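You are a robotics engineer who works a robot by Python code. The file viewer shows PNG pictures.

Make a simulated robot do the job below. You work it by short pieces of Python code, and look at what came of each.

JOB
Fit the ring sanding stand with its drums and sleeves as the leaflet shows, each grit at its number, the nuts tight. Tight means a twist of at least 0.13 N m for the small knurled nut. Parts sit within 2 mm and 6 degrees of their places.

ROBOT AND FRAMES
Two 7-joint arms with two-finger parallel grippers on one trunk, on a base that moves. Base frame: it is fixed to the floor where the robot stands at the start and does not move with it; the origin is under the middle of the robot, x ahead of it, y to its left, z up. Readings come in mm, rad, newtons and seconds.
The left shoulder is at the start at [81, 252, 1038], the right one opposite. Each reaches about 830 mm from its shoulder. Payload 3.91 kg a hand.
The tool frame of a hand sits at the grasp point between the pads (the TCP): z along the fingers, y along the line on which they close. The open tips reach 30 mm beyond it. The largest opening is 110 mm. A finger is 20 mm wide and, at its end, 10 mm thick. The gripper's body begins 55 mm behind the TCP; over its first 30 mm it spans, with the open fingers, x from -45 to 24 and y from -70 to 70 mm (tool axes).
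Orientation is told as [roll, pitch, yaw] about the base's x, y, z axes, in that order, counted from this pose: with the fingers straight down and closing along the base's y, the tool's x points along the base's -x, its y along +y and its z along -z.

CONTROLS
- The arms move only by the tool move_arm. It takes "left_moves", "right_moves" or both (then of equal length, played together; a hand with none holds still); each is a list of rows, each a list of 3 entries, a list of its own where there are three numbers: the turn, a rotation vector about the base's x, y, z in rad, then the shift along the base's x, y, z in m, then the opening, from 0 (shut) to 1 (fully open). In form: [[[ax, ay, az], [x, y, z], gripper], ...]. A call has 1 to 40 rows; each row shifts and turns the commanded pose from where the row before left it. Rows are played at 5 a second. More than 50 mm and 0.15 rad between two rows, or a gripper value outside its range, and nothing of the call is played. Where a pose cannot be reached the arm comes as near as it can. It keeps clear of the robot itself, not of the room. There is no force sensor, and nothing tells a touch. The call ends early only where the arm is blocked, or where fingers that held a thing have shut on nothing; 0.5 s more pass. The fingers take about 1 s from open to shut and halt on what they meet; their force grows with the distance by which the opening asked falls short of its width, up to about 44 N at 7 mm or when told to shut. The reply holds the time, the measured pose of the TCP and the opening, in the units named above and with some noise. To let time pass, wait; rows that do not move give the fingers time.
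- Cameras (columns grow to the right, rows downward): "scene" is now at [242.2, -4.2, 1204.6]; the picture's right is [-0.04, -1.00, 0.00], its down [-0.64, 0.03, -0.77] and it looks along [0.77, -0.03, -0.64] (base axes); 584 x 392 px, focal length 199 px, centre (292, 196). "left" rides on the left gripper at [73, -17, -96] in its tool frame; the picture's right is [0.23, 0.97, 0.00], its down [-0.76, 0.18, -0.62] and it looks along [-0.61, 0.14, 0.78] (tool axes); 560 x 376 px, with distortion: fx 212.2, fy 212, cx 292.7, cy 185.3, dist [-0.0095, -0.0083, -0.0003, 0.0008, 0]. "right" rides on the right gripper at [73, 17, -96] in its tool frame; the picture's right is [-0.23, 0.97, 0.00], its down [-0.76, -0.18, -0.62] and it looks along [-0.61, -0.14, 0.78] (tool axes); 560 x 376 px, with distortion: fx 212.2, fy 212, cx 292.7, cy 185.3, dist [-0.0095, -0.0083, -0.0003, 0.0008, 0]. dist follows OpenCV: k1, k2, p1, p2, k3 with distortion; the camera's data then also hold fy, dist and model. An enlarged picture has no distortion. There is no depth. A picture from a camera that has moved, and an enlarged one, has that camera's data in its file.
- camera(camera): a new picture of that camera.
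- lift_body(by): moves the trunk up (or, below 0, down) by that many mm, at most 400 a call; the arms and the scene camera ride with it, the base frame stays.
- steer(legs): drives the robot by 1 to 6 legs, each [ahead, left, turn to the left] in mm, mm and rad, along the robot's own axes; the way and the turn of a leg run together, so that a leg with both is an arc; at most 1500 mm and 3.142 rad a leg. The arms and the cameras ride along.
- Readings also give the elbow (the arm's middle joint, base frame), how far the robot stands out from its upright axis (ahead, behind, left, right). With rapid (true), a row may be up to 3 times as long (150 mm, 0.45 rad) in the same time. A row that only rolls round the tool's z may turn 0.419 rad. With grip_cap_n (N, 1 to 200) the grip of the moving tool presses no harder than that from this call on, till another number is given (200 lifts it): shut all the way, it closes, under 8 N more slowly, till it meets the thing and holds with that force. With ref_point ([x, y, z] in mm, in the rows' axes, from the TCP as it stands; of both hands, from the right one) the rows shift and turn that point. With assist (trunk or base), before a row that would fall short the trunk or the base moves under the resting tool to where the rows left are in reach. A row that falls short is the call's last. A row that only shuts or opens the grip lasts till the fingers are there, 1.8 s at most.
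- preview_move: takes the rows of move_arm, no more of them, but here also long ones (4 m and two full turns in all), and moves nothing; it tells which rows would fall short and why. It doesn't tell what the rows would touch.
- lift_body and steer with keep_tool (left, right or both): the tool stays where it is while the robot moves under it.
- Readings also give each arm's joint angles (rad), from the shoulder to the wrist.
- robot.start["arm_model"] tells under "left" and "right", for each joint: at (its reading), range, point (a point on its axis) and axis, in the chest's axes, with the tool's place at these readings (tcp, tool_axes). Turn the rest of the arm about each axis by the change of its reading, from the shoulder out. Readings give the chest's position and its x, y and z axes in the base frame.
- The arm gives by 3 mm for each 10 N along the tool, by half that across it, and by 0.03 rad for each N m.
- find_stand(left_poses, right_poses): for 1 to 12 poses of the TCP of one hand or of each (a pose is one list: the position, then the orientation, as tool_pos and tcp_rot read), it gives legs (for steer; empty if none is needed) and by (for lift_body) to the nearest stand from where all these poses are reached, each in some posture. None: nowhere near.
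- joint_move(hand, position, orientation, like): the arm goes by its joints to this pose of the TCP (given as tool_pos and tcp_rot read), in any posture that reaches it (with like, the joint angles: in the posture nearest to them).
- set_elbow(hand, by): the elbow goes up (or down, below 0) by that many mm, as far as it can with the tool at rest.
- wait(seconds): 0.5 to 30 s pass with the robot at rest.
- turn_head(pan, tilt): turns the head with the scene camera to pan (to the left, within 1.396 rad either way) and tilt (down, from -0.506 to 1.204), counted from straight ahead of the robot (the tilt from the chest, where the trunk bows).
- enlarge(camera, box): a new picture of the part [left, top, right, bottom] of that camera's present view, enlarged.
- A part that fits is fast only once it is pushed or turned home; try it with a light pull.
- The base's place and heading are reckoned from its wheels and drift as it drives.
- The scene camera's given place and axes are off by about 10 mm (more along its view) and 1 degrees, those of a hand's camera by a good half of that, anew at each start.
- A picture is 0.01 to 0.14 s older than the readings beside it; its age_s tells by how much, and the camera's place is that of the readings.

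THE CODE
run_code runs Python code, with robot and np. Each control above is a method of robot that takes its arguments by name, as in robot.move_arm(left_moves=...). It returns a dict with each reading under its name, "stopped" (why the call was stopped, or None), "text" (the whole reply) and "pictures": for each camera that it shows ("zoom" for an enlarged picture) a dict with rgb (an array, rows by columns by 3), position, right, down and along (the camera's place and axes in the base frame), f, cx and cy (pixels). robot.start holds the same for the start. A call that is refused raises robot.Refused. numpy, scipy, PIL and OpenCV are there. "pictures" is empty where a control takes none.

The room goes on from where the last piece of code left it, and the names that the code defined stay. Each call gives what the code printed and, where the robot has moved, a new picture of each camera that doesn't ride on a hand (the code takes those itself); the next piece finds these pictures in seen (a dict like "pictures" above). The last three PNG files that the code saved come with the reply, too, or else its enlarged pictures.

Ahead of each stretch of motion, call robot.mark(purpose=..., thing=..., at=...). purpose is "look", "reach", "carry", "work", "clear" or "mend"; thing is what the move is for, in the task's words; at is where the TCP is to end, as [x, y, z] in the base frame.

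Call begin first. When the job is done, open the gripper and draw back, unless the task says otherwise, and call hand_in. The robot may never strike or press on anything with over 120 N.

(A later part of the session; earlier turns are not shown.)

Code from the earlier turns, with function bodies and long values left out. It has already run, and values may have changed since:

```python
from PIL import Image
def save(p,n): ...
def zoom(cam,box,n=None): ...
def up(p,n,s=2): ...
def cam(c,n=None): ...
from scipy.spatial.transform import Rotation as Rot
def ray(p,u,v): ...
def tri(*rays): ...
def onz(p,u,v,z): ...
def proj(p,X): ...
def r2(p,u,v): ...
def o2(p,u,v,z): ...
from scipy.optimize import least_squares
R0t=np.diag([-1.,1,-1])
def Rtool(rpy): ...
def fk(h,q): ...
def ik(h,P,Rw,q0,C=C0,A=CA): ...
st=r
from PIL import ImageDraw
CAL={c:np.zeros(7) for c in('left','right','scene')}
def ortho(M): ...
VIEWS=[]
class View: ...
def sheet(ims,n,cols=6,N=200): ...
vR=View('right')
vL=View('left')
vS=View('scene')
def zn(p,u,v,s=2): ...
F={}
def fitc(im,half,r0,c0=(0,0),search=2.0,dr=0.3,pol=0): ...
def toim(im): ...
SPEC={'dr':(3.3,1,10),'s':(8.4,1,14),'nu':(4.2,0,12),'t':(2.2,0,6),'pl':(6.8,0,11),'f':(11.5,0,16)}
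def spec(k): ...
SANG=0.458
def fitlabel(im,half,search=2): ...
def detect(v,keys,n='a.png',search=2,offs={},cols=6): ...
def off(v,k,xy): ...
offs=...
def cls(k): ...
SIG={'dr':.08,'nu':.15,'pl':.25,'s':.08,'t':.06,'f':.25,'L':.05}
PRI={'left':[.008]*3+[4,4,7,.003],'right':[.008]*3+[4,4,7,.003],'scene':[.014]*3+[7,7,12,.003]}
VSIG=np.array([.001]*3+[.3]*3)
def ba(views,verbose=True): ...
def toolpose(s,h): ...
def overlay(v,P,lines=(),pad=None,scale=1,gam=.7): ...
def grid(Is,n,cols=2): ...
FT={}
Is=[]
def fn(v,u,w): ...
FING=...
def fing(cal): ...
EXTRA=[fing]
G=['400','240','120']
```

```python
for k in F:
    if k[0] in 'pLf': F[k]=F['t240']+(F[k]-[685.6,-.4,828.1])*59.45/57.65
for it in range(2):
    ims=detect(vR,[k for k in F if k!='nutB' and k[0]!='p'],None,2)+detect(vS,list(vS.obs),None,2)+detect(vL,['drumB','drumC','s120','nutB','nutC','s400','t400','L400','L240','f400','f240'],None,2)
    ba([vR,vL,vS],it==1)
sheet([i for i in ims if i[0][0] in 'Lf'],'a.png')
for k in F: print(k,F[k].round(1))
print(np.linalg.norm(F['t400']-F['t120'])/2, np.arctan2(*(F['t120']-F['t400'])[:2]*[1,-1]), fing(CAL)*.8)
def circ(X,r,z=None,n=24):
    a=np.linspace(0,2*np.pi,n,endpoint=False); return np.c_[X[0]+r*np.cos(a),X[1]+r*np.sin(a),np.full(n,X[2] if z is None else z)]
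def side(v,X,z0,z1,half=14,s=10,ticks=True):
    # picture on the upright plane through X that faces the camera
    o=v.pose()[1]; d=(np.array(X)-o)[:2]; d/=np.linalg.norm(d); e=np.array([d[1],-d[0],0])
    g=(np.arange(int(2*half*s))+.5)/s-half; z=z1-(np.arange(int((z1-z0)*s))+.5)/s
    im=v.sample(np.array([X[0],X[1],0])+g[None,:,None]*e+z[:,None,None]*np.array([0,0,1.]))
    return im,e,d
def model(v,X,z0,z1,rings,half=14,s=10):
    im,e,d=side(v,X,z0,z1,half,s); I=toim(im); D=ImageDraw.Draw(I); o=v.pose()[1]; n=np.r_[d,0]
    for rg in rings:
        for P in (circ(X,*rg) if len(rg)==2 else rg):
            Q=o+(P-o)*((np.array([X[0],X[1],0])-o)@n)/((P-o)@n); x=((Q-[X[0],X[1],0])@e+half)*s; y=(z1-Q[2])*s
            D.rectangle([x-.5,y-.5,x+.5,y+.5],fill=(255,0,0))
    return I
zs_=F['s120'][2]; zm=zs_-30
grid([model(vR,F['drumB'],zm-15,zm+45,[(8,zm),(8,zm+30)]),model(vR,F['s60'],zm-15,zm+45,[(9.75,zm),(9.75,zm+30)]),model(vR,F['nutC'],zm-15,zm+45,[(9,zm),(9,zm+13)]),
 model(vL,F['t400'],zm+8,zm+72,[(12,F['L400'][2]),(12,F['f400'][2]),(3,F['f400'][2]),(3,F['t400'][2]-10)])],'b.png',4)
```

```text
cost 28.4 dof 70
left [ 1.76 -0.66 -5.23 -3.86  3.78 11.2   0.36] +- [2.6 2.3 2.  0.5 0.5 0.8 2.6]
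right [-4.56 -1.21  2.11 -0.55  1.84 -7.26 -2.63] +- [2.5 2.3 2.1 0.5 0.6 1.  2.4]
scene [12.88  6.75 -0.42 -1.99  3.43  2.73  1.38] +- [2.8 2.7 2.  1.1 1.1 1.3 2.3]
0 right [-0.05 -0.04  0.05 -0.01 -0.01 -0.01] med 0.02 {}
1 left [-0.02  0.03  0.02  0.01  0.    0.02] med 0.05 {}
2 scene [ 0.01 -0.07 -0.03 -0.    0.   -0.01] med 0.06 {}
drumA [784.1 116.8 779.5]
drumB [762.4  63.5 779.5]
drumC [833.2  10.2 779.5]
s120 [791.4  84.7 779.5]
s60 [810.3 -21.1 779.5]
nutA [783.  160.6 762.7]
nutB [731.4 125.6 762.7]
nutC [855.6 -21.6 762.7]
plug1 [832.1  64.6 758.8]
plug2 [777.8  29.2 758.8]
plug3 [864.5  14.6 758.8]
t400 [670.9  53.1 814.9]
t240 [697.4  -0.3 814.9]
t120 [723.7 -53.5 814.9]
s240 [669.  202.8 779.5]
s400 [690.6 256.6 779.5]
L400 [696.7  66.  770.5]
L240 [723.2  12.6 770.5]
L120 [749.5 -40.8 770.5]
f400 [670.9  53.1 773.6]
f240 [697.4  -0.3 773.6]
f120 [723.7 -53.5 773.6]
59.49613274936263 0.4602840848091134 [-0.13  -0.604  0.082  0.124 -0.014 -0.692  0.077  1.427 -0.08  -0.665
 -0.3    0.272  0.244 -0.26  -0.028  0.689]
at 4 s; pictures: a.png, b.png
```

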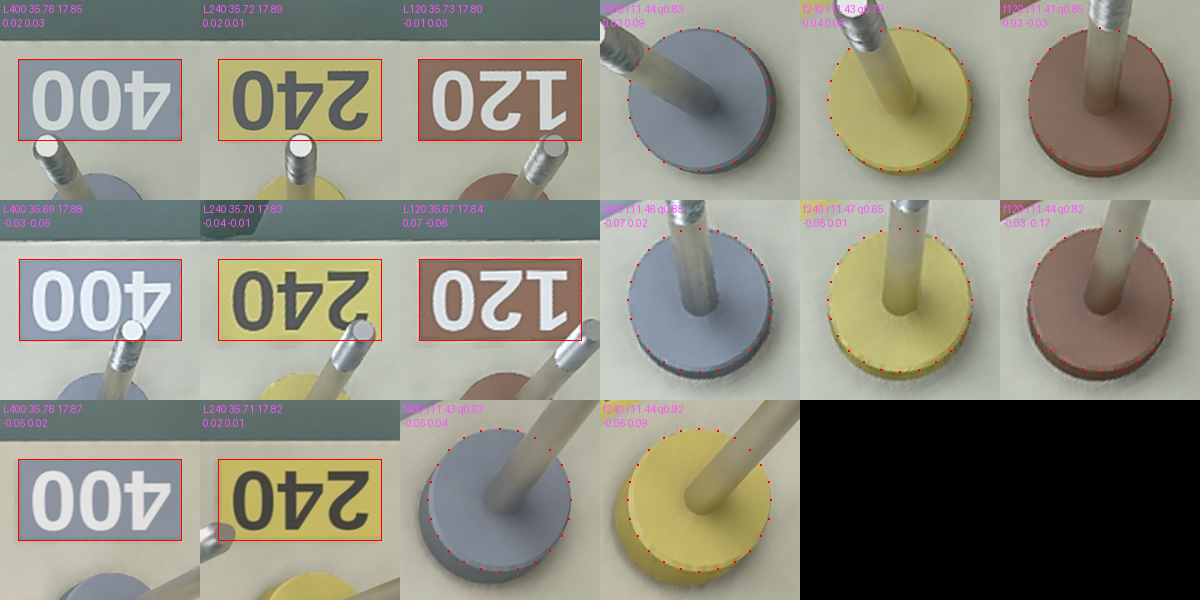

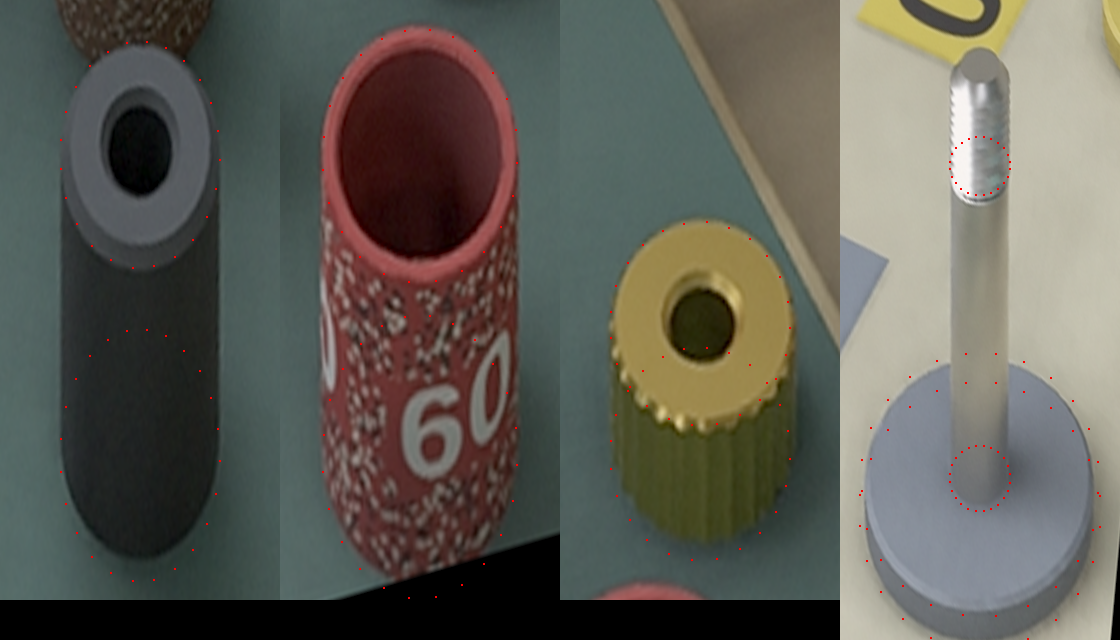

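```python
from scipy.special import comb
LW,LH=35.9,17.95; SPEC.update({'dr':(3.13,1,10),'s':(8.1,1,14),'f':(11.45,0,16)})
MOUNT={}
for v in(vR,vL):
    R,t=toolpose(v.st,v.c); MOUNT[v.c]=(R.T@v.R,R.T@(v.t-t))
def vtool(v,d=True):
    Rm,tm=MOUNT[v.c]; R=(Rot.from_rotvec(v.d[:3]).as_matrix() if d else np.eye(3))@v.R@Rm.T
    return R,v.t+(v.d[3:] if d else 0)-R@tm
def rpy(R): return Rot.from_matrix(R@R0t).as_euler('xyz')
GR={'left':1.,'right':1.}
CMD={h:list(toolpose(st,h)) for h in GR}
LOG=[]
def bez(P0,R0,g0,ctrl,R1=None,g1=None,v=30,w=.11,rot_span=(0,1),g_span=(0,1),nmin=1):
    C=np.array([P0]+list(ctrl),float); m=len(C)-1; u=np.linspace(0,1,400)
    B=sum(comb(m,i)*(u**i*(1-u)**(m-i))[:,None]*C[i] for i in range(m+1)); s=np.r_[0,np.cumsum(np.linalg.norm(np.diff(B,axis=0),axis=1)+1e-9)]
    rv=np.zeros(3) if R1 is None else (Rot.from_matrix(R1@R0.T).as_rotvec() if np.ndim(R1)==2 else np.array(R1,float)); g1=g0 if g1 is None else g1
    n=max(nmin,int(np.ceil(s[-1]/v)),int(np.ceil(np.linalg.norm(rv)/w/(rot_span[1]-rot_span[0]))))
    t=np.linspace(0,1,n+1); e=t-.33*np.sin(2*np.pi*t)/(2*np.pi)
    P=np.stack([np.interp(e*s[-1],s,B[:,k]) for k in range(3)],1)
    a=np.clip((e-rot_span[0])/(rot_span[1]-rot_span[0]),0,1); g=g0+(g1-g0)*np.clip((e-g_span[0])/(g_span[1]-g_span[0]),0,1)
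    return [[(rv*(a[i+1]-a[i])).tolist(),((P[i+1]-P[i])/1000).tolist(),float(g[i+1])] for i in range(n)]
def play(h,rows,quiet=False,**kw):
    global st
    st=robot.move_arm(**{h+'_moves':rows},**kw); GR[h]=rows[-1][2]
    for r_ in rows: CMD[h][0]=Rot.from_rotvec(r_[0]).as_matrix()@CMD[h][0]; CMD[h][1]=CMD[h][1]+np.array(r_[1])*1000
    LOG.append((h,CMD[h][0].copy(),CMD[h][1].copy(),{k:v for k,v in st.items() if k!='pictures'}))
    if not quiet or st['stopped']: print('t',st['t'],h,'pos',st[h+'_tool_pos'],st[h+'_tcp_rot'],'w',st[h+'_gripper_width'],'q',st[h+'_joint angles'],'| cmd',CMD[h][1].round(1),rpy(CMD[h][0]),'stopped',st['stopped'])
    return st
def go(h,ctrl,R1=None,g=None,kw={},**k):
    R,t=CMD[h]; return play(h,bez(t,R,GR[h],ctrl,R1,None if g is None else g/110,**k),**kw)
def Ry(yaw): return Rtool([0,0,yaw])
def look(c='right'):
    v=View(c)
    if c!='scene':
        R,t=vtool(v); print('view',v.id,'tool by camera data',t.round(2),rpy(R).round(4)*1000)
    return v
def visible(v,keys):
    out=[]
    R,t=vtool(v); o=R.T@(v.pose()[1]-t); w=v.st[v.c+'_gripper_width']/2
    for k in keys:
        xy=v.nrm(F[k]); 
        if (F[k]-v.t)@v.R[:,2]<20 or np.abs(xy).max()>1.6: continue
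        u=v.fullpx(xy)
        if not(20<u[0]<540 and 15<u[1]<360): continue
        P=R.T@(F[k]-t); S=o+(P-o)*np.linspace(0,1,200)[:,None]; m=4
        if ((np.abs(S[:,0])<10+m)&(np.abs(S[:,1])>w-m)&(np.abs(S[:,1])<w+13+m)&(S[:,2]<30+m)).any() or ((S[:,0]<24+m)&(np.abs(S[:,1])<75)&(S[:,2]<-55+m)).any(): continue
        out.append(k)
    return out
X=F['drumB']; tgt=[X[0]+1,X[1]+.5,826]
robot.mark(purpose='reach',thing='drum',at=[X[0]+1,X[1]+.5,792])
go('right',[[750,50,900],[X[0]+1,X[1]+.5,870],tgt],Ry(.62),34,g_span=(0,.75))
print(st['pictures'].keys(),st['chest position'])
v3=look(); up(v3.full,'b.png')
LIVE=[k for k in F if k[0]!='p']
detect(v3,visible(v3,LIVE),'a.png',3);
```

```text
t 6.1 right pos [762.9, 63.6, 825.1] [-0.005, 0.002, 0.615] w 34.0 q [1.998, 0.517, -1.433, 1.752, 1.445, -1.66, 1.136] | cmd [763.4  64.  826. ] [0.   0.   0.62] stopped None
dict_keys([]) [317.4, -66.1, 1049.6]
view 3 tool by camera data [764.11  63.53 825.1 ] [ -3.   5. 618.]
at 6 s; pictures: scene, b.png, a.png
```

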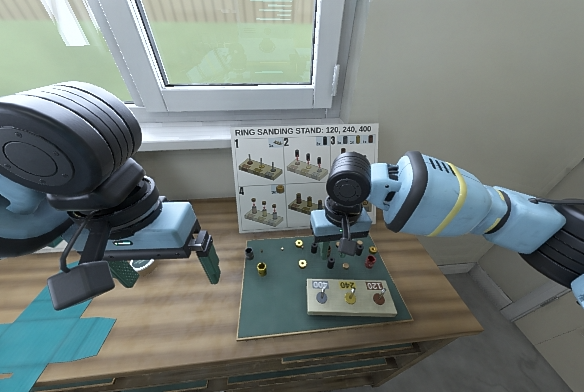

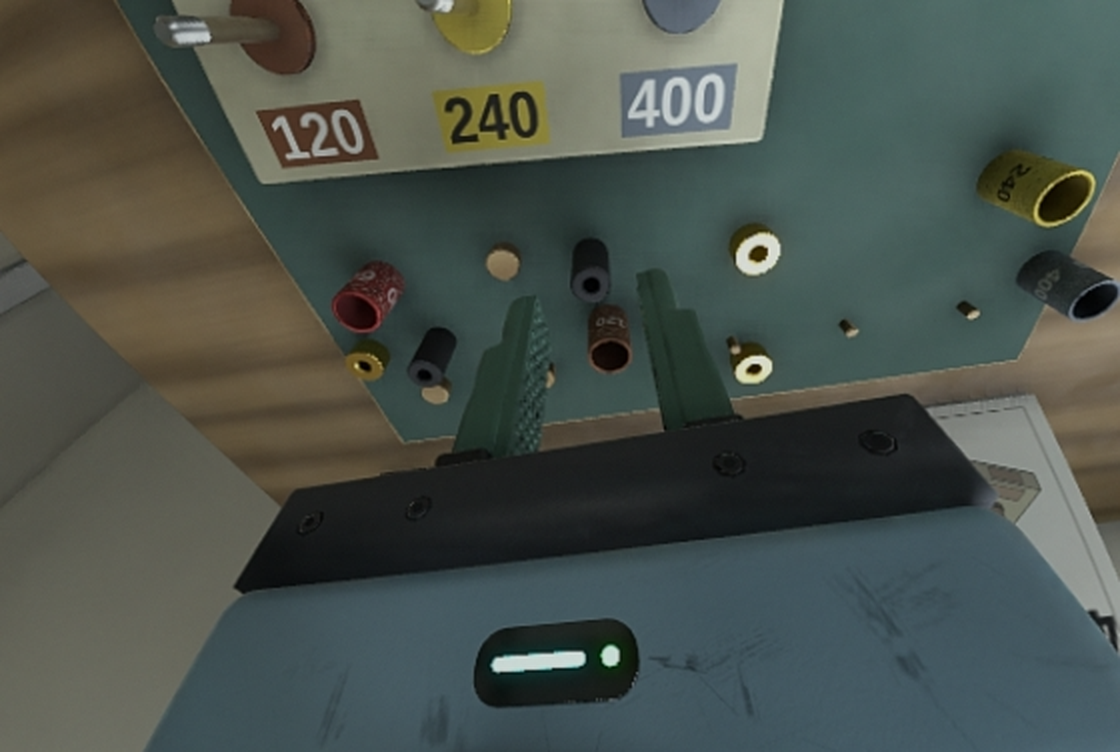

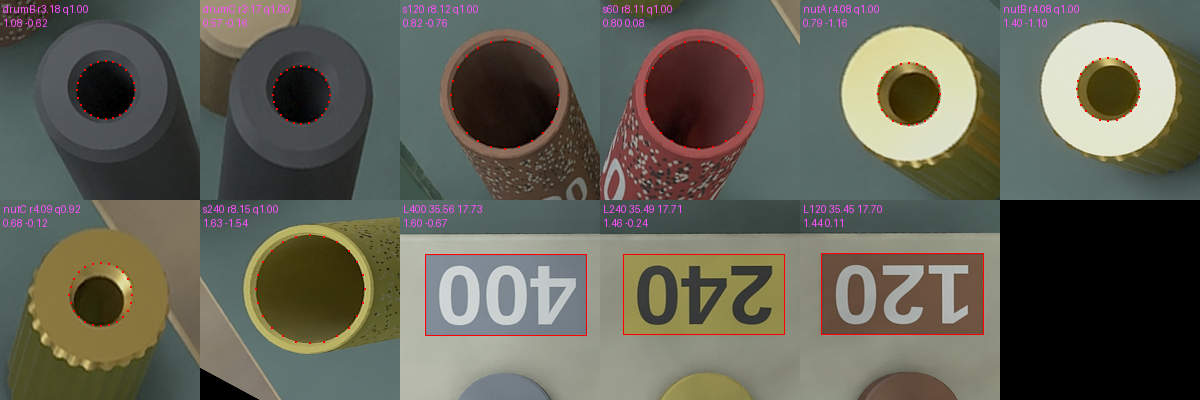

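```python
VSIG=np.array([.002]*3+[.5]*3)
detect(v3,['s400','t120','f120'],None,3)
BV=[vR,vL,vS,v3]; ba(BV)
print(np.linalg.norm(F['t400']-F['t120'])/2,{k:F[k].round(1) for k in('drumB','t240','nutA','L240')})
def camintool(v):
    R,t=toolpose(v.st,v.c); Rc,tc,_=v.pose(); return R.T@Rc,R.T@(tc-t)
for v in (vR,v3):
    A,b=camintool(v); print(b,Rot.from_matrix(A@MOUNT['right'][0].T).as_rotvec()*1000)
R,t=vtool(v3)
P=np.array([[10,17.3,30],[-10,17.3,30],[10,17.3,-10],[-10,17.3,-10],[10,-17.3,30],[-10,-17.3,30],[10,-17.3,-10],[-10,-17.3,-10]])@R.T+t
I,pf=overlay(v3,P,[],scale=2); I.save('a.png')
```

```text
cost 39.7 dof 98
left [ 1.72 -1.85 -4.8  -3.66  3.76 11.51  0.8 ] +- [2.7 2.6 2.5 0.5 0.5 0.8 2.4]
right [-4.34 -3.08  2.88 -0.38  1.93 -8.06 -0.6 ] +- [2.1 2.1 2.4 0.5 0.5 0.9 2. ]
scene [11.98  8.57 -0.45 -2.51  2.8   2.14  1.98] +- [2.8 3.  2.6 1.1 1.1 1.4 2.3]
0 right [-0.43  0.42  0.5   0.56 -0.41 -0.02] med 0.04 {}
1 left [ 0.22  0.07  0.07  0.09  0.21 -0.01] med 0.03 {}
2 scene [ 0.01 -0.27 -0.13 -0.01  0.01 -0.01] med 0.06 {}
3 right [-0.05 -0.59 -0.68 -0.64  0.19  0.06] med 0.03 {}
59.815573880188275 {'drumB': array([763.6,  63.2, 778.3]), 't240': array([698.1,  -0.8, 814. ]), 'nutA': array([784.4, 160.7, 761.3]), 'L240': array([724.1,  12.1, 769.3])}
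[  76.02    15.55  -103.368] [ 1.747 -3.517  3.659]
[  75.495   15.526 -103.704] [ 0.01  -1.551  1.842]
at 6 s; pictures: a.png
```

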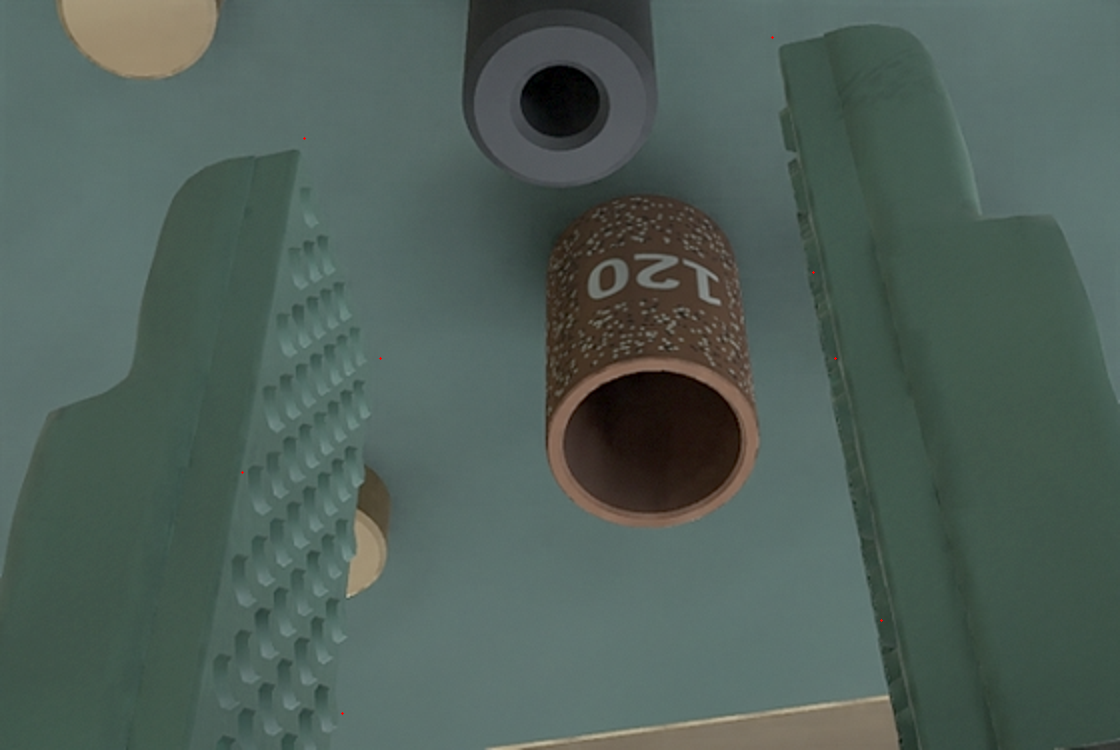

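```python
def fuse():
    for h in('left','right'):
        vs=[v for v in VIEWS if v.c==h]
        for v in vs:
            if not hasattr(v,'Rraw'): v.Rraw,v.traw=v.R.copy(),v.t.copy()
        TP=[toolpose(v.st,h) for v in vs]
        Rm=ortho(sum(R.T@v.Rraw for v,(R,t) in zip(vs,TP))); tm=np.mean([R.T@(v.traw-t) for v,(R,t) in zip(vs,TP)],0)
        if not FROZEN: MOUNT[h]=(Rm,tm)
        Rm,tm=MOUNT[h]
        for v,(R,t) in zip(vs,TP): v.R=ortho(v.Rraw+R@Rm); v.t=(v.traw+t+R@tm)/2
FROZEN=False
fuse()
for h in FING: FING[h]=[((np.sign(P[0])*9.2,np.sign(P[1])*55.8,30),o) for P,o in FING[h]]
FING['right']+=[((9.2,-17.8,30),zn(pf,299,150)),((9.2,17.8,30),zn(pf,779,45))]
def tcam(h,cal=None):
    cal=CAL[h] if cal is None else cal; Rm,tm=MOUNT[h]; return Rm@Rot.from_rotvec(cal[:3]).as_matrix(),tm+Rm@cal[3:6],1+cal[6]
def fing(cal):
    out=[]
    for h in FING:
        R,t,k=tcam(h,cal[h])
        for P,o in FING[h]:
            c=(np.array(P)-t)@R; out.append((k*c[:2]/c[2]-o)*145/.4)
    return np.concatenate(out)
EXTRA=[fing]
ba(BV); print(fing(CAL)*.4); print(np.linalg.norm(F['t400']-F['t120'])/2,{k:F[k].round(1) for k in('drumB','t240','nutA','L240')})
def pnp(v,keys=None):
    keys=[k for k in (keys or v.obs) if k in v.obs]; X=np.array([F[k] for k in keys]); ob=np.array([v.obs[k] for k in keys]); sg=np.array([SIG.get(cls(k),.1) for k in keys]); dep=(X-v.t)@v.R[:,2]
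    def f(d):
        r=((v.nrm(X,None,d)-ob)*(dep/sg)[:,None]).ravel(); return np.r_[np.sign(r)*np.sqrt(4*np.log1p(r*r/4)),d/VSIG]
    d0=least_squares(lambda d:np.r_[((v.nrm(X,None,d)-ob)*(dep/sg)[:,None]).ravel(),d/VSIG],v.d,loss='soft_l1',x_scale=VSIG).x
    v.d=least_squares(f,d0,x_scale=VSIG).x
    e=np.linalg.norm(v.nrm(X)-ob,axis=1)*dep; R,t=vtool(v)
    print('view',v.id,'true tool',t.round(2),(rpy(R)*1000).round(1),'d',(v.d*[1e3,1e3,1e3,1,1,1]).round(2),'n',len(keys),'med',np.median(e).round(3),{k:round(float(x),2) for k,x in zip(keys,e) if x>.25})
    for k,x in zip(keys,e):
        if x>.5: v.obs.pop(k)
def look(c='right',n='a.png',add=True):
    v=View(c); fuse()
    ks=visible(v,LIVE); detect(v,ks,None,2.5); 
    if v.obs:
        import io,contextlib
        with contextlib.redirect_stdout(io.StringIO()): pnp(v)
        detect(v,ks,n,.8); pnp(v)
        if add: BV.append(v)
    return v
def rel(h,v,P,R1,g=None,kw={},**k):
    # move so that the true tool (as seen in view v) comes to P,R1
    R,t=vtool(v); Rc,tc=CMD[h]
    return go(h,[tc+np.array(p)-t for p in np.atleast_2d(P)],R1@R.T@Rc,g,kw,**k)
R,t=vtool(v3); print(t,rpy(R))
ZM=F['L240'][2]-20
X=F['drumB']
rel('right',v3,[X[0],X[1],ZM+13+30],Ry(.62),v=12)
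v4=look()
```

```text
cost 40.2 dof 102
left [ 2.48 -1.44 -5.18 -3.81  4.06 10.68  0.33] +- [2.7 2.4 2.  0.4 0.4 0.5 2.4]
right [-3.59 -3.01  3.59 -0.06  1.89 -9.11 -0.53] +- [2.1 1.9 1.9 0.3 0.4 0.6 2. ]
scene [11.38  8.34 -0.13 -2.52  2.54  1.91  1.72] +- [2.8 2.8 2.5 1.  1.1 1.3 2.3]
0 right [-0.69 -0.49  0.25  0.35 -0.26 -0.16] med 0.03 {}
1 left [ 0.5   0.32 -0.57  0.01  0.2  -0.06] med 0.03 {}
2 scene [ 0.01 -0.26 -0.13 -0.01  0.01 -0.01] med 0.07 {}
3 right [-0.28 -0.12  0.44 -0.36  0.05  0.25] med 0.03 {}
[ 0.178  0.034 -0.288 -0.496 -0.026 -0.02   0.114  0.539  0.179 -0.129
 -0.058  0.038 -0.177  0.05   0.401 -0.414 -0.009  0.543 -0.293 -0.281]
59.65475248237487 {'drumB': array([762.5,  63.1, 779.5]), 't240': array([697.2,  -0.7, 815.2]), 'nutA': array([783.2, 160.3, 762.6]), 'L240': array([723.1,  12.1, 770.6])}
[762.837  63.633 825.346] [-0.005  0.003  0.616]
Traceback (most recent call last):
  File "code21", line 53, in <module>
    rel('right',v3,[X[0],X[1],ZM+13+30],Ry(.62),v=12)
    ~~~^^^^^^^^^^^^^^^^^^^^^^^^^^^^^^^^^^^^^^^^^^^^^^
TypeError: rel() got multiple values for argument 'v'
at 6 s; pictures: none, as the robot has not moved
```

```python
def rel(h,vw,P,R1,g=None,kw={},**k):
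    R,t=vtool(vw); Rc,tc=CMD[h]
    return go(h,[tc+np.array(p)-t for p in np.atleast_2d(P)],R1@R.T@Rc,g,kw,**k)
rel('right',v3,[X[0],X[1],ZM+13+30],Ry(.62),v=12)
v4=look()
```

```text
t 7.0 right pos [762.8, 61.8, 795.0] [0.003, -0.007, 0.625] w 34.0 q [1.948, 0.522, -1.452, 1.754, 1.389, -1.609, 1.121] | cmd [763.1  63.5 794.3] [ 0.005 -0.003  0.624] stopped None
view 4 true tool [762.96  62.24 795.98] [  2.6  -7.2 625.2] d [-0.69 -0.4  -0.08  0.3  -0.48  0.64] n 8 med 0.034 {}
at 7 s; pictures: scene, a.png
```

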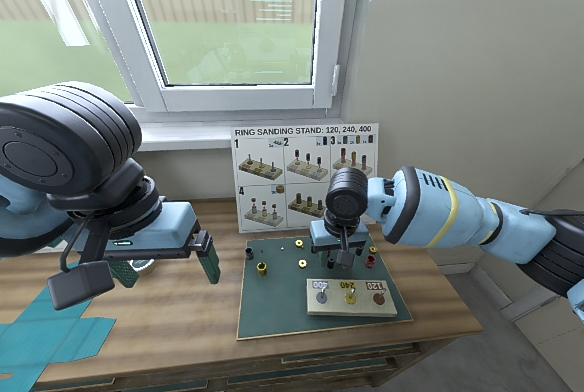

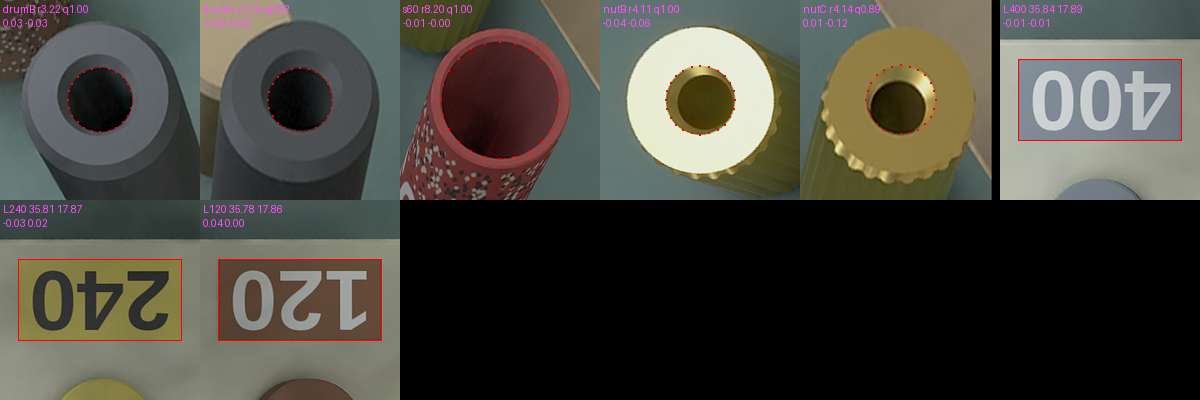

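```python
Z3=[0,0,0]
def grip(h,w,cap=None,quiet=False):
    return play(h,[[Z3,Z3,w/110]],quiet,**({} if cap is None else {'grip_cap_n':cap}))
grip('right',0,20)
LIVE.remove('drumB')
if st['right_gripper_width']>11:
    T=F['t240']; t=CMD['right'][1]
    robot.mark(purpose='carry',thing='drum',at=[T[0],T[1],819])
    go('right',[[t[0],t[1],880],[t[0]-15,t[1]-15,900],[T[0],T[1],915],[T[0],T[1],895],[T[0],T[1],867]],None,v=22)
    v5=look(); up(v5.full,'b.png')
```

```text
t 8.5 right pos [762.8, 61.7, 795.0] [0.001, -0.007, 0.625] w 15.3 q [1.948, 0.522, -1.454, 1.754, 1.389, -1.609, 1.121] | cmd [763.1  63.5 794.3] [ 0.005 -0.003  0.624] stopped None
t 10.7 right pos [698.0, -2.1, 866.6] [0.003, 0.0, 0.624] w 15.3 q [2.039, 0.67, -1.372, 2.135, 1.555, -1.723, 1.358] | cmd [697.2  -0.7 867. ] [ 0.005 -0.003  0.624] stopped None
view 5 true tool [697.89  -2.72 866.54] [  2.7  -1.1 624.9] d [-0.7  -0.21  0.77  0.21 -0.5  -0.01] n 9 med 0.063 {}
at 11 s; pictures: scene, a.png, b.png
```

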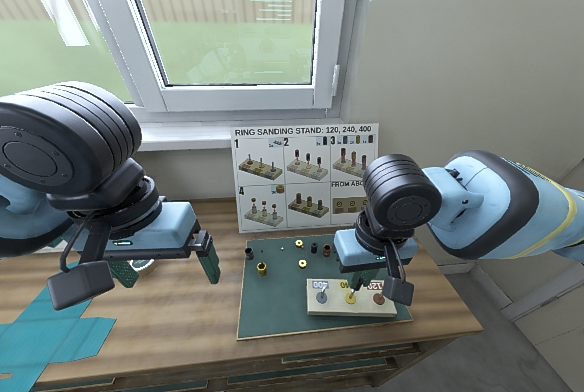

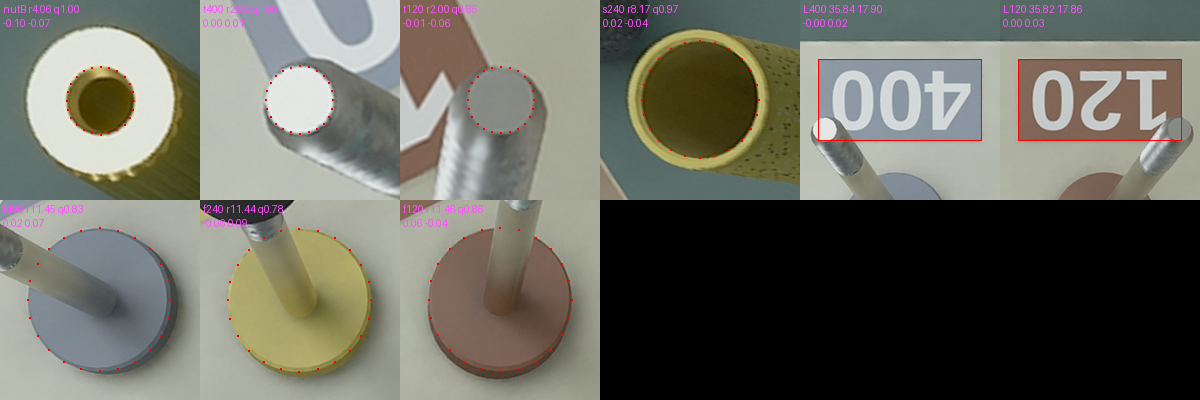

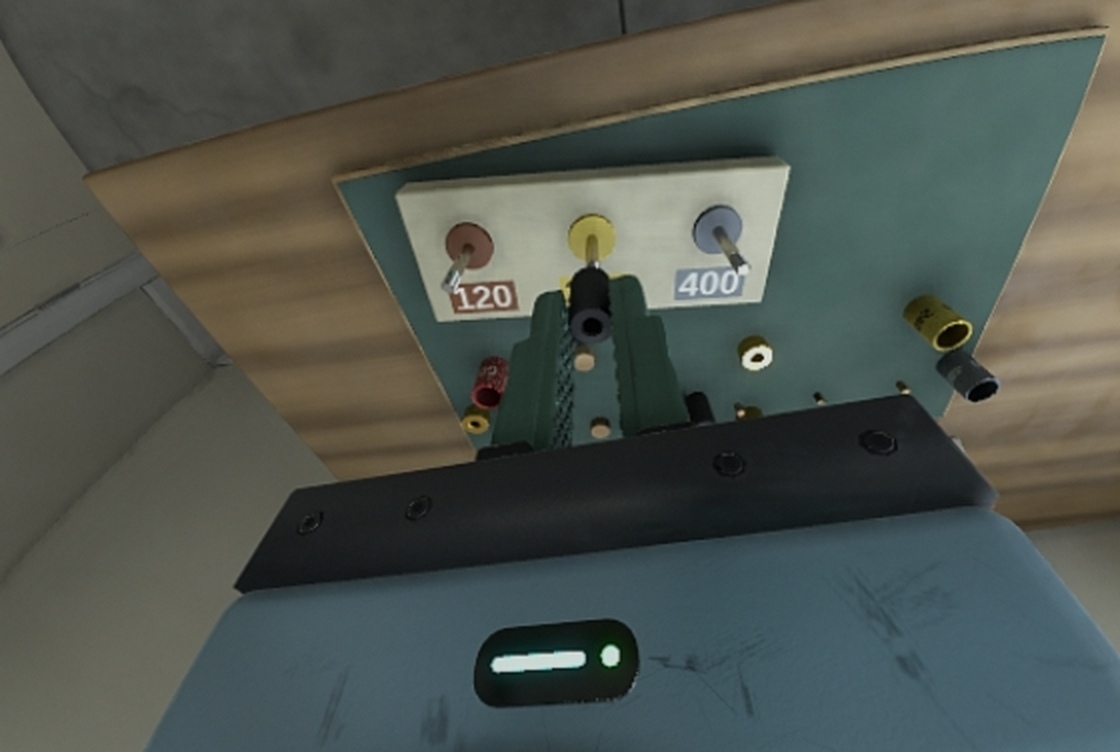

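```python
ba(BV); ZM=F['L240'][2]-20
def intool(v,X):
    R,t=vtool(v); return R.T@(np.array(X)-t)
def held(v,kind,zt,n=None):
    R,t=vtool(v); k=kind+'_h'; F[k]=R@[0,0,zt]+t
    im=detect(v,[k],n,3); xy=v.obs.pop(k); Y=v.onz(xy,F.pop(k)[2]); print('held',im[0][0].split('\n')[0],'in tool',intool(v,Y).round(2),'base',Y.round(2)); return Y,im
def fixed(c,keys):
    v=View(c); ref={'scene':vS,'left':vL}[c]
    if c=='left': fuse()
    v.R,v.t,v.d=ref.R.copy(),ref.t.copy(),ref.d.copy(); VIEWS.remove(v)
    ims=detect(v,keys,None,1.5); print(c,[i[0].replace('\n',' | ') for i in ims]); return v
print('before closing',intool(v4,F['drumB']))
zt=intool(v4,F['drumB'])[2]
Y,im=held(v5,'dr',zt)
s5=fixed('scene',['L400','s240','nutB','t400']); l5=fixed('left',['L400','L240','s400','t400'])
def show(vs,Y,r,ztop,zbot,T,n='a.png',axis=(0,0,1),extra=[],z0=None,z1=None):
    ax=np.array(axis)/axis[2]
    rings=[circ(Y+ax*(ztop-Y[2]),r),circ(Y+ax*(zbot-Y[2]),r),circ(T,2,n=12)]+extra
    grid([model(v,T,min(zbot,T[2])-20 if z0 is None else z0,ztop+20 if z1 is None else z1,rings,18) for v in vs],n,3)
show([v5,s5,l5],Y,8,Y[2],Y[2]-28,F['t240']); print(F['t240'])
```

```text
cost 44.3 dof 136
left [ 2.98 -1.59 -4.94 -3.79  4.11 10.75  0.2 ] +- [2.6 2.4 2.  0.4 0.4 0.5 2.4]
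right [-2.59 -3.68  3.27 -0.99  1.88 -8.97 -0.37] +- [1.8 1.6 1.7 0.3 0.3 0.5 1.9]
scene [10.81  8.65 -0.06 -2.38  2.45  1.65  1.75] +- [2.7 2.7 2.4 1.  1.  1.2 2.3]
0 right [-0.67 -0.37 -0.06  0.29 -0.23 -0.18] med 0.03 {}
1 left [ 0.43  0.52 -0.63 -0.04  0.2  -0.15] med 0.05 {}
2 scene [ 0.   -0.25 -0.13 -0.01  0.01 -0.01] med 0.07 {}
3 right [-0.22  0.03  0.17 -0.36  0.14 -0.06] med 0.03 {}
4 right [-0.05 -0.28 -0.15  0.19  0.    0.45] med 0.02 {}
5 right [-0.02 -0.14  0.74 -0.08 -0.13 -0.05] med 0.04 {}
before closing [ 0.303 -0.048 16.956]
held dr_h r3.23 q1.00 in tool [ 0.21 -0.08 16.96] base [697.45  -2.42 849.56]
scene ['L400 35.84 17.91 | -0.05 -0.06', 's240 r8.15 q0.71 | -0.02 -0.03', 'nutB r3.95 q0.67 | -0.07 -0.03', 't400 r2.06 q0.88 | -0.04 -0.01']
left ['L400 35.89 17.91 | 0.08 -0.06', 'L240 35.83 17.85 | -0.01 -0.03', 's400 r8.14 q0.90 | 0.10 0.03', 't400 r1.98 q0.82 | 0.04 -0.06']
Traceback (most recent call last):
  File "code24", line 21, in <module>
    show([v5,s5,l5],Y,8,Y[2],Y[2]-28,F['t240']); print(F['t240'])
    ~~~~^^^^^^^^^^^^^^^^^^^^^^^^^^^^^^^^^^^^^^^
  File "code24", line 20, in show
    grid([model(v,T,min(zbot,T[2])-20 if z0 is None else z0,ztop+20 if z1 is None else z1,rings,18) for v in vs],n,3)
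          ~~~~~^^^^^^^^^^^^^^^^^^^^^^^^^^^^^^^^^^^^^^^^^^^^^^^^^^^^^^^^^^^^^^^^^^^^^^^^^^^^^^^^^^^^
  File "code18", line 19, in model
    im,e,d=side(v,X,z0,z1,half,s); I=toim(im); D=ImageDraw.Draw(I); o=v.pose()[1]; n=np.r_[d,0]
                                     ~~~~^^^^
  File "code13", line 24, in toim
    def toim(im): return Image.fromarray(np.clip(255*(np.clip(im,0,255)/255)**.7,0,255).astype(np.uint8))
                                                      ~~~~~~~^^^^^^^^^^
TypeError: '>=' not supported between instances of 'NoneType' and 'int'
at 11 s; pictures: 129_zoom.png, 130_zoom.png, 131_zoom.png
```

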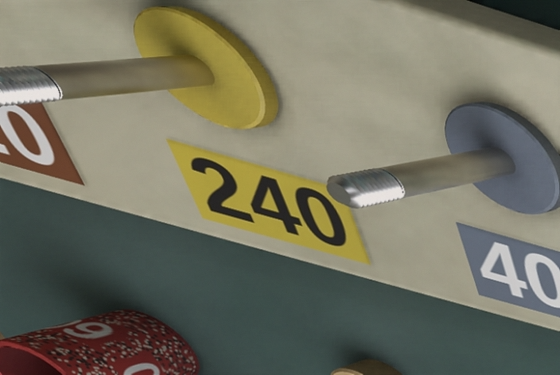

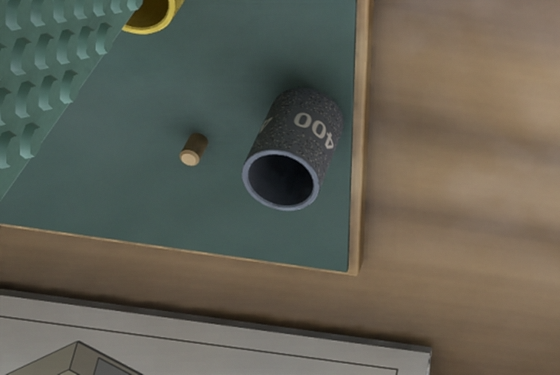

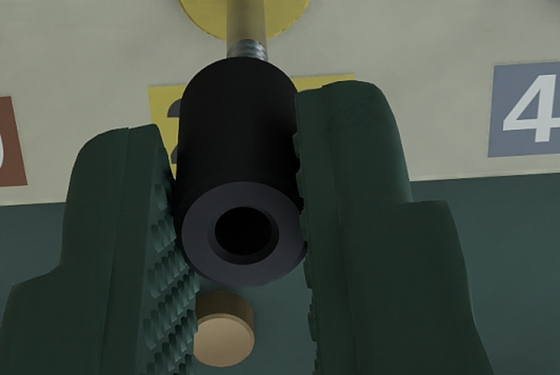

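```python
FROZEN=True
show([v5,s5],Y,8,Y[2],Y[2]-28,F['t240']); print(F['t240'])
for v,lg in zip((v3,v4,v5),(LOG[0],LOG[1],LOG[3])):
    R,t=vtool(v); print('true-cmd',(t-lg[2]).round(2),(Rot.from_matrix(R@lg[1].T).as_rotvec()*1000).round(1),' true-read',(t-v.st['right_tool_pos']).round(2),((rpy(R)-v.st['right_tcp_rot'])*1000).round(1))
```

```text
[697.366  -1.197 814.652]
true-cmd [-0.41 -0.79 -1.11] [-6.1 -0.1 -4.3]  true-read [ 0.13 -0.35 -0.21] [-0.   1.5  0.7]
true-cmd [-0.17 -0.68  1.54] [ 1.  -4.4  1.2]  true-read [0.15 1.01 0.82] [0.1 0.  0. ]
true-cmd [ 0.38 -1.54 -0.49] [-2.   0.3  1.1]  true-read [-0.42 -0.19 -0.09] [ 0.3 -1.4  0.9]
at 11 s; pictures: a.png
```

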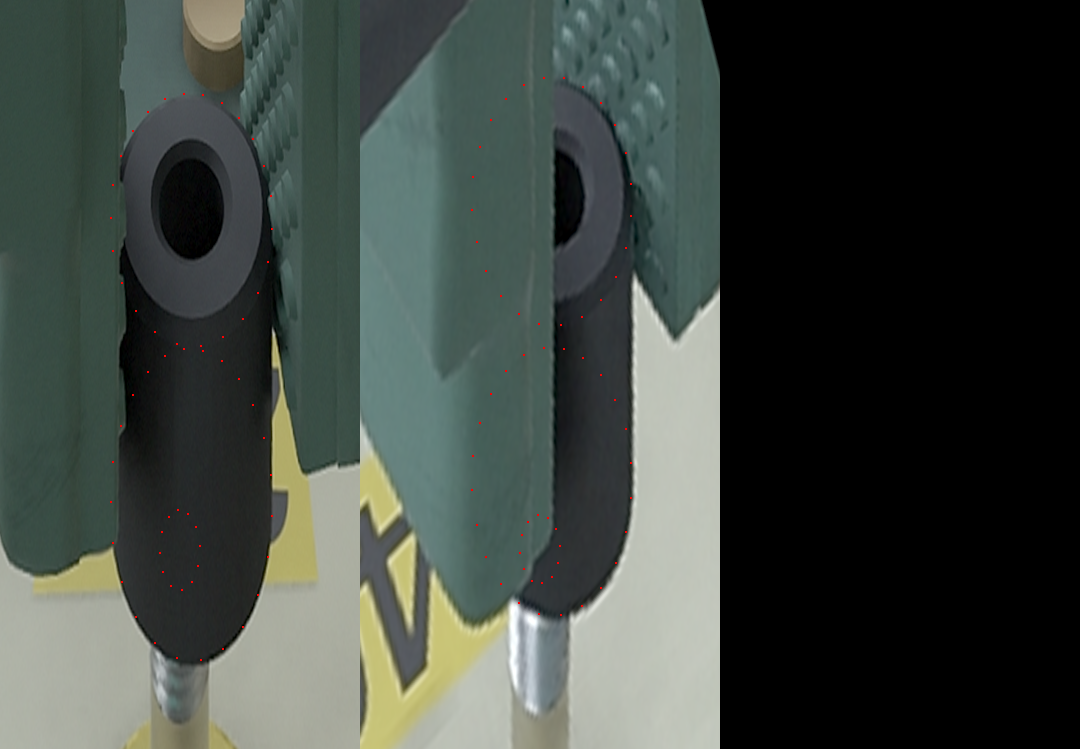

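```python
def shift(h,d,v=8,g=None,nmin=1,rot=None,first=None,kw={}):
    t=CMD[h][1]; d=np.array(d,float)
    return go(h,[t+d] if first is None else [t+[d[0],d[1],d[2]*first],t+d],rot,g,kw,v=v,nmin=nmin)
T=F['t240']
shift('right',[T[0]-Y[0],T[1]-Y[1],-5.5],nmin=2)
LIVE.remove('t240');LIVE.remove('f240')
v6=look(); Y,im=held(v6,'dr',zt); print(Y-T)
```

```text
t 11.4 right pos [698.7, -0.5, 862.0] [0.003, 0.0, 0.624] w 15.3 q [2.028, 0.667, -1.379, 2.131, 1.541, -1.716, 1.356] | cmd [697.1   0.5 861.5] [ 0.005 -0.003  0.624] stopped None
view 6 true tool [697.73  -0.47 861.1 ] [  2.5  -1.9 624.2] d [ 0.33 -1.41  0.02  0.4  -0.33 -0.96] n 8 med 0.053 {'L240': 0.33}
held dr_h r3.23 q1.00 in tool [ 0.2  -0.08 16.96] base [697.61  -0.6  844.14]
[ 0.247  0.594 29.489]
at 11 s; pictures: scene, a.png
```

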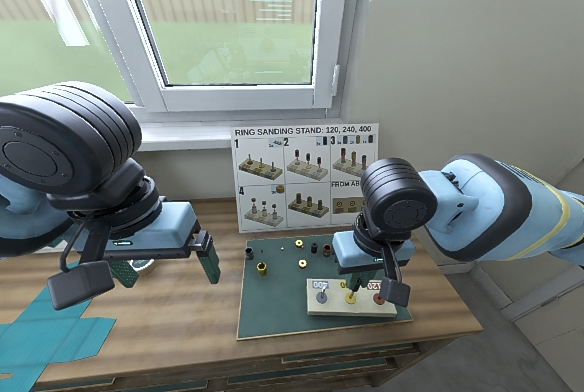

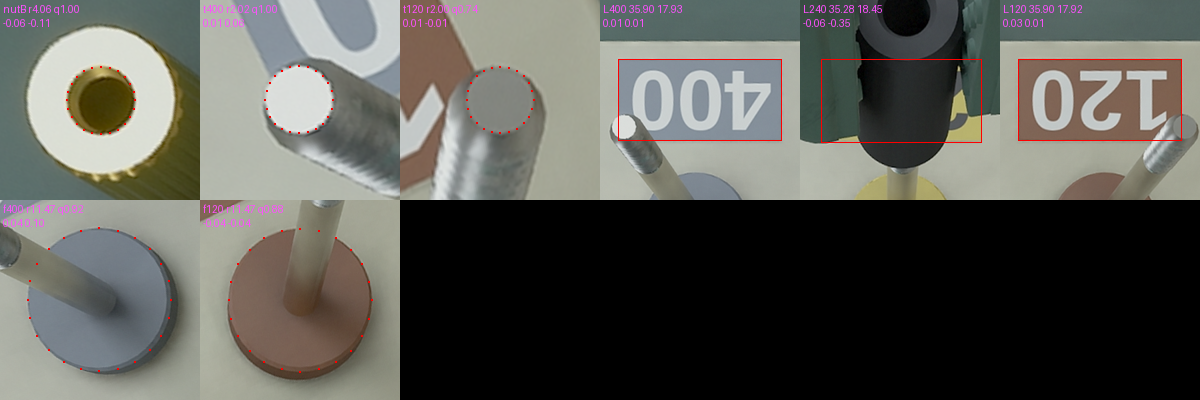

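```python
v6.obs.pop('L240')
shift('right',[-.15,-.35,-8],v=3)
v7=look(add=False); Y,im=held(v7,'dr',zt); print(Y-T)
if abs(Y[2]-T[2]-21.5)<1.2 and np.linalg.norm((Y-T)[:2])<.7:
    shift('right',[0,0,F['f240'][2]+29-Y[2]-.3],v=7)
    v8=look(add=False); Y,im=held(v8,'dr',zt); print(Y-F['f240'])
    show([v8,fixed('scene',['L400','t400'])],Y,8,Y[2],Y[2]-28,T,'b.png')
```

```text
t 12.5 right pos [697.3, -1.1, 855.0] [0.001, -0.001, 0.624] w 15.3 q [2.014, 0.668, -1.388, 2.135, 1.522, -1.707, 1.358] | cmd [697.    0.1 853.5] [ 0.005 -0.003  0.624] stopped None
view 7 true tool [697.08  -0.84 854.14] [  1.8  -3.6 624.9] d [ 0.46 -0.89  0.93  0.06 -0.13 -0.6 ] n 8 med 0.038 {'L240': 0.67}
held dr_h r3.23 q1.00 in tool [ 0.24 -0.01 16.95] base [696.92  -0.93 837.19]
[-0.442  0.27  22.533]
t 14.0 right pos [697.5, -0.6, 820.0] [0.0, -0.004, 0.626] w 15.3 q [1.951, 0.668, -1.428, 2.128, 1.436, -1.667, 1.346] | cmd [697.    0.1 818.2] [ 0.005 -0.003  0.624] stopped None
view 8 true tool [697.39  -0.56 819.58] [  0.8  -4.1 623.4] d [ 0.34 -0.81 -1.24  0.04  0.21  0.05] n 7 med 0.063 {'L240': 0.56}
held dr_h r3.63 q0.60 in tool [ 0.18 -0.47 16.95] base [697.57  -1.   802.63]
[ 0.205  0.197 29.451]
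scene ['L400 35.83 17.85 | -0.09 0.23', 't400 r2.06 q0.97 | -0.13 0.25']
at 14 s; pictures: scene, a.png, b.png
```

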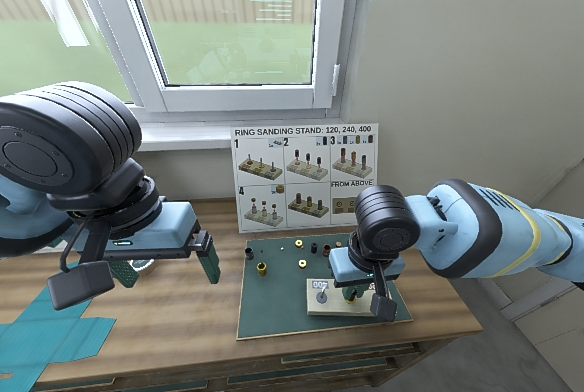

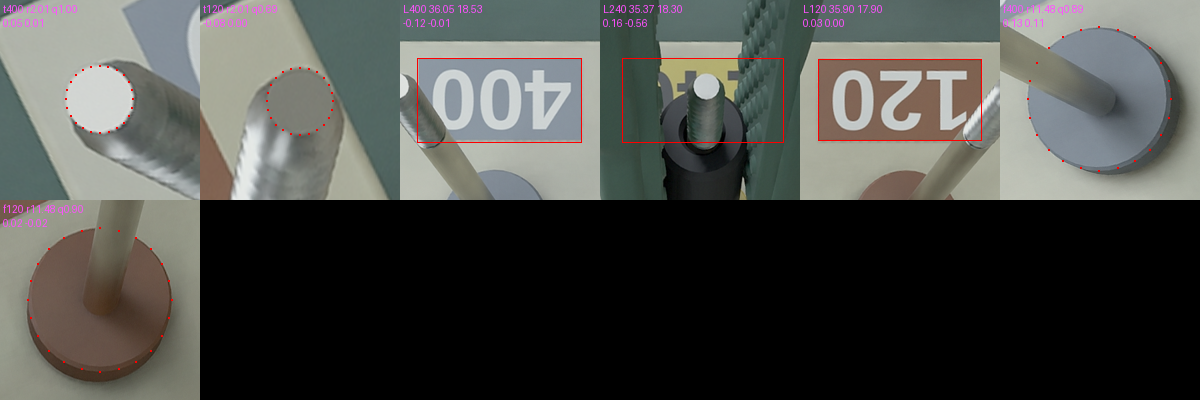

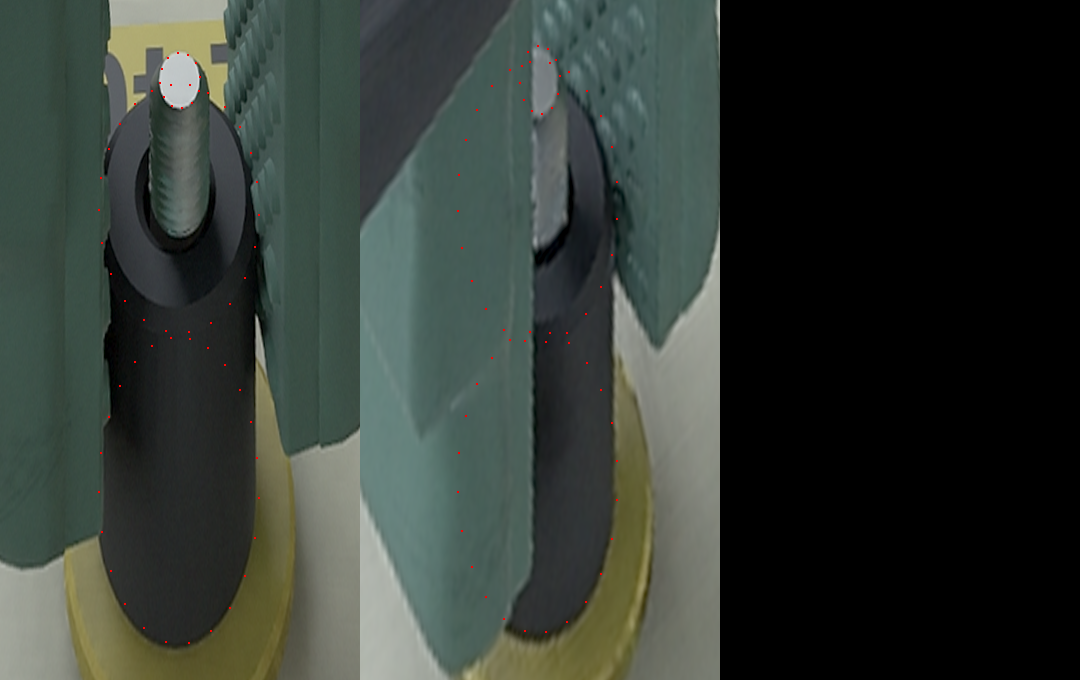

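```python
def arc(h,P,zc,R1=None,g=None,v=26,up_=None,**k):
    # up, over at about height zc, and straight down to P, with rounded corners
    R,t=CMD[h]; P=np.array(P,float); a=np.r_[t[:2],zc]; b=np.r_[P[:2],zc]
    return go(h,[a,a,a+(b-a)*.3+[0,0,8],a+(b-a)*.7+[0,0,8],b,b,P],R1,g,v=v,**{'rot_span':(.15,.8),**k})
STAND=[a+g for a in 'tfL' for g in G]
def restand(v,keys):
    keys=[k for k in keys if k in v.obs]; A=np.array([F[k][:2] for k in keys]); B=np.array([v.onz(v.obs[k],F[k][2])[:2] for k in keys]); c=F['t240'][:2].copy()
    def tr(p,A): return (A-c)@np.array([[np.cos(p[2]),np.sin(p[2])],[-np.sin(p[2]),np.cos(p[2])]])+c+p[:2]
    s=least_squares(lambda p:(tr(p,A)-B).ravel(),[0,0,0],loss='soft_l1',f_scale=.1)
    global SANG; SANG+=s.x[2]
    for k in STAND: F[k][:2]=tr(s.x,F[k][:2])
    print('stand moved',s.x[:2].round(2),'mrad',round(s.x[2]*1000,1),'res',np.abs(s.fun).max().round(2))
BIAS=np.array([0,-.7,1.2])
robot.mark(purpose='clear',thing='drum',at=[T[0],T[1],860])
grip('right',32)
X=F['drumC']; P=np.array([X[0],X[1],ZM+45])
robot.mark(purpose='reach',thing='drum',at=P.tolist())
arc('right',P-BIAS,868)
LIVE+=['t240']
v9=look(add=False); print(intool(v9,X))
s9=fixed('scene',['L400','L240','L120','t400','t240','s240','nutB','s400']); restand(s9,STAND)
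```

```text
t 14.5 right pos [696.2, -0.4, 818.8] [0.0, -0.002, 0.626] w 31.9 q [1.948, 0.668, -1.431, 2.128, 1.433, -1.665, 1.346] | cmd [697.    0.1 818.2] [ 0.005 -0.003  0.624] stopped None
t 16.7 right pos [834.3, 9.6, 794.5] [0.0, -0.002, 0.628] w 31.9 q [1.944, 0.674, -1.431, 1.679, 1.403, -1.592, 0.895] | cmd [833.7   9.8 793.8] [ 0.005 -0.003  0.624] stopped None
view 9 true tool [832.92   9.5  793.73] [  1.2  -0.5 625. ] d [ 0.12  1.78 -0.89 -0.34  0.05 -0.45] n 6 med 0.042 {}
[-0.343 -0.795 14.873]
scene ['L400 35.86 17.89 | -0.03 -0.04', 'L240 35.82 17.79 | -0.01 -0.03', 'L120 35.82 17.90 | 0.04 -0.09', 't400 r2.07 q0.86 | -0.01 -0.02', 't240 r2.07 q0.82 | 0.08 -0.05', 's240 r8.14 q0.61 | 0.07 0.09', 'nutB r3.96 q0.79 | 0.01 -0.00', 's400 r8.08 q0.62 | 0.01 0.12']
stand moved [ 0.02 -0.05] mrad 0.3 res 0.06
at 17 s; pictures: scene, a.png
```

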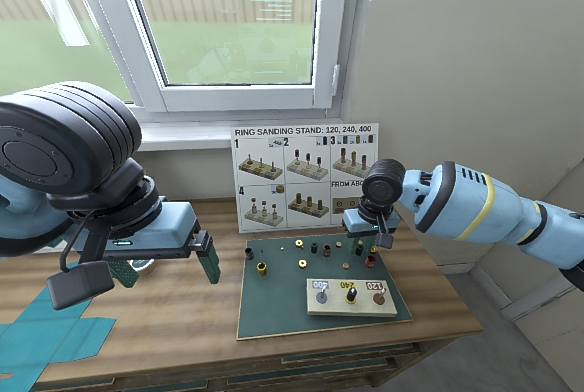

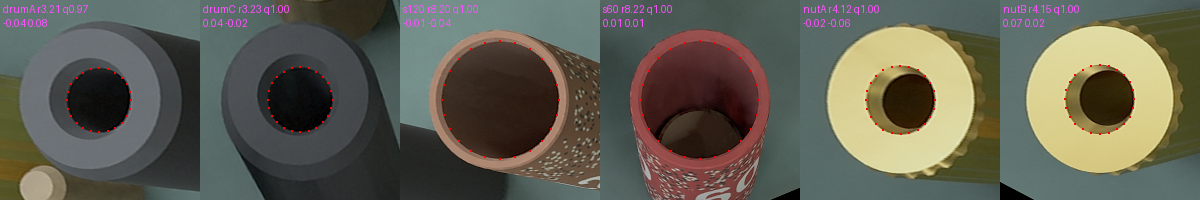

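```python
def lookx(skip=(),n='a.png',add=False):
    global LIVE
    L=LIVE; LIVE=[k for k in L if k not in skip]
    try: return look('right',n,add)
    finally: LIVE=L
def carry(h,P,zc,R1=None,lift=14,v=24,**k):
    R,t=CMD[h]; P=np.array(P,float); rows=[[Z3,[0,0,lift*f/1000],GR[h]] for f in(.3,.7)]; t=t+[0,0,lift]
    a=np.r_[t[:2],zc]; b=np.r_[P[:2],zc]
    return play(h,rows+bez(t,R,GR[h],[a,a,a+(b-a)*.3+[0,0,8],a+(b-a)*.7+[0,0,8],b,b,P],R1,None,v=v,**{'rot_span':(.1,.8),**k}))
BV.append(v9)
zt=intool(v9,X)[2]
grip('right',0,20); LIVE.remove('drumC')
if st['right_gripper_width']>11:
    T=F['t120']
    robot.mark(purpose='carry',thing='drum',at=[T[0],T[1],817])
    carry('right',[T[0]-.7,T[1]+1.2,T[2]+29+zt+5],890)
    v10=lookx(['t120','L120']); Y,im=held(v10,'dr',zt); print(Y-T)
    show([v10,fixed('scene',['L400','t400'])],Y,8,Y[2],Y[2]-28,T,'b.png')
```

```text
t 18.1 right pos [833.0, 9.6, 796.0] [0.0, -0.004, 0.628] w 15.2 q [1.944, 0.674, -1.429, 1.681, 1.403, -1.593, 0.895] | cmd [833.7   9.8 793.8] [ 0.005 -0.003  0.624] stopped None
t 20.7 right pos [723.7, -54.8, 862.9] [0.0, -0.002, 0.628] w 15.2 q [2.018, 0.855, -1.358, 2.204, 1.557, -1.71, 1.241] | cmd [723.1 -53.6 863.5] [ 0.005 -0.003  0.624] stopped None
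view 10 true tool [722.74 -54.36 862.86] [  0.6  -2.5 625.4] d [ 0.19 -0.75 -0.84  0.2   0.15  0.47] n 7 med 0.036 {}
held dr_h r3.20 q1.00 in tool [ 0.06  0.01 14.87] base [722.72 -54.35 847.99]
[-1.13   0.412 33.335]
scene ['L400 35.82 17.87 | -0.29 0.04', 't400 r2.05 q0.97 | -0.33 0.05']
at 21 s; pictures: scene, a.png, b.png
```

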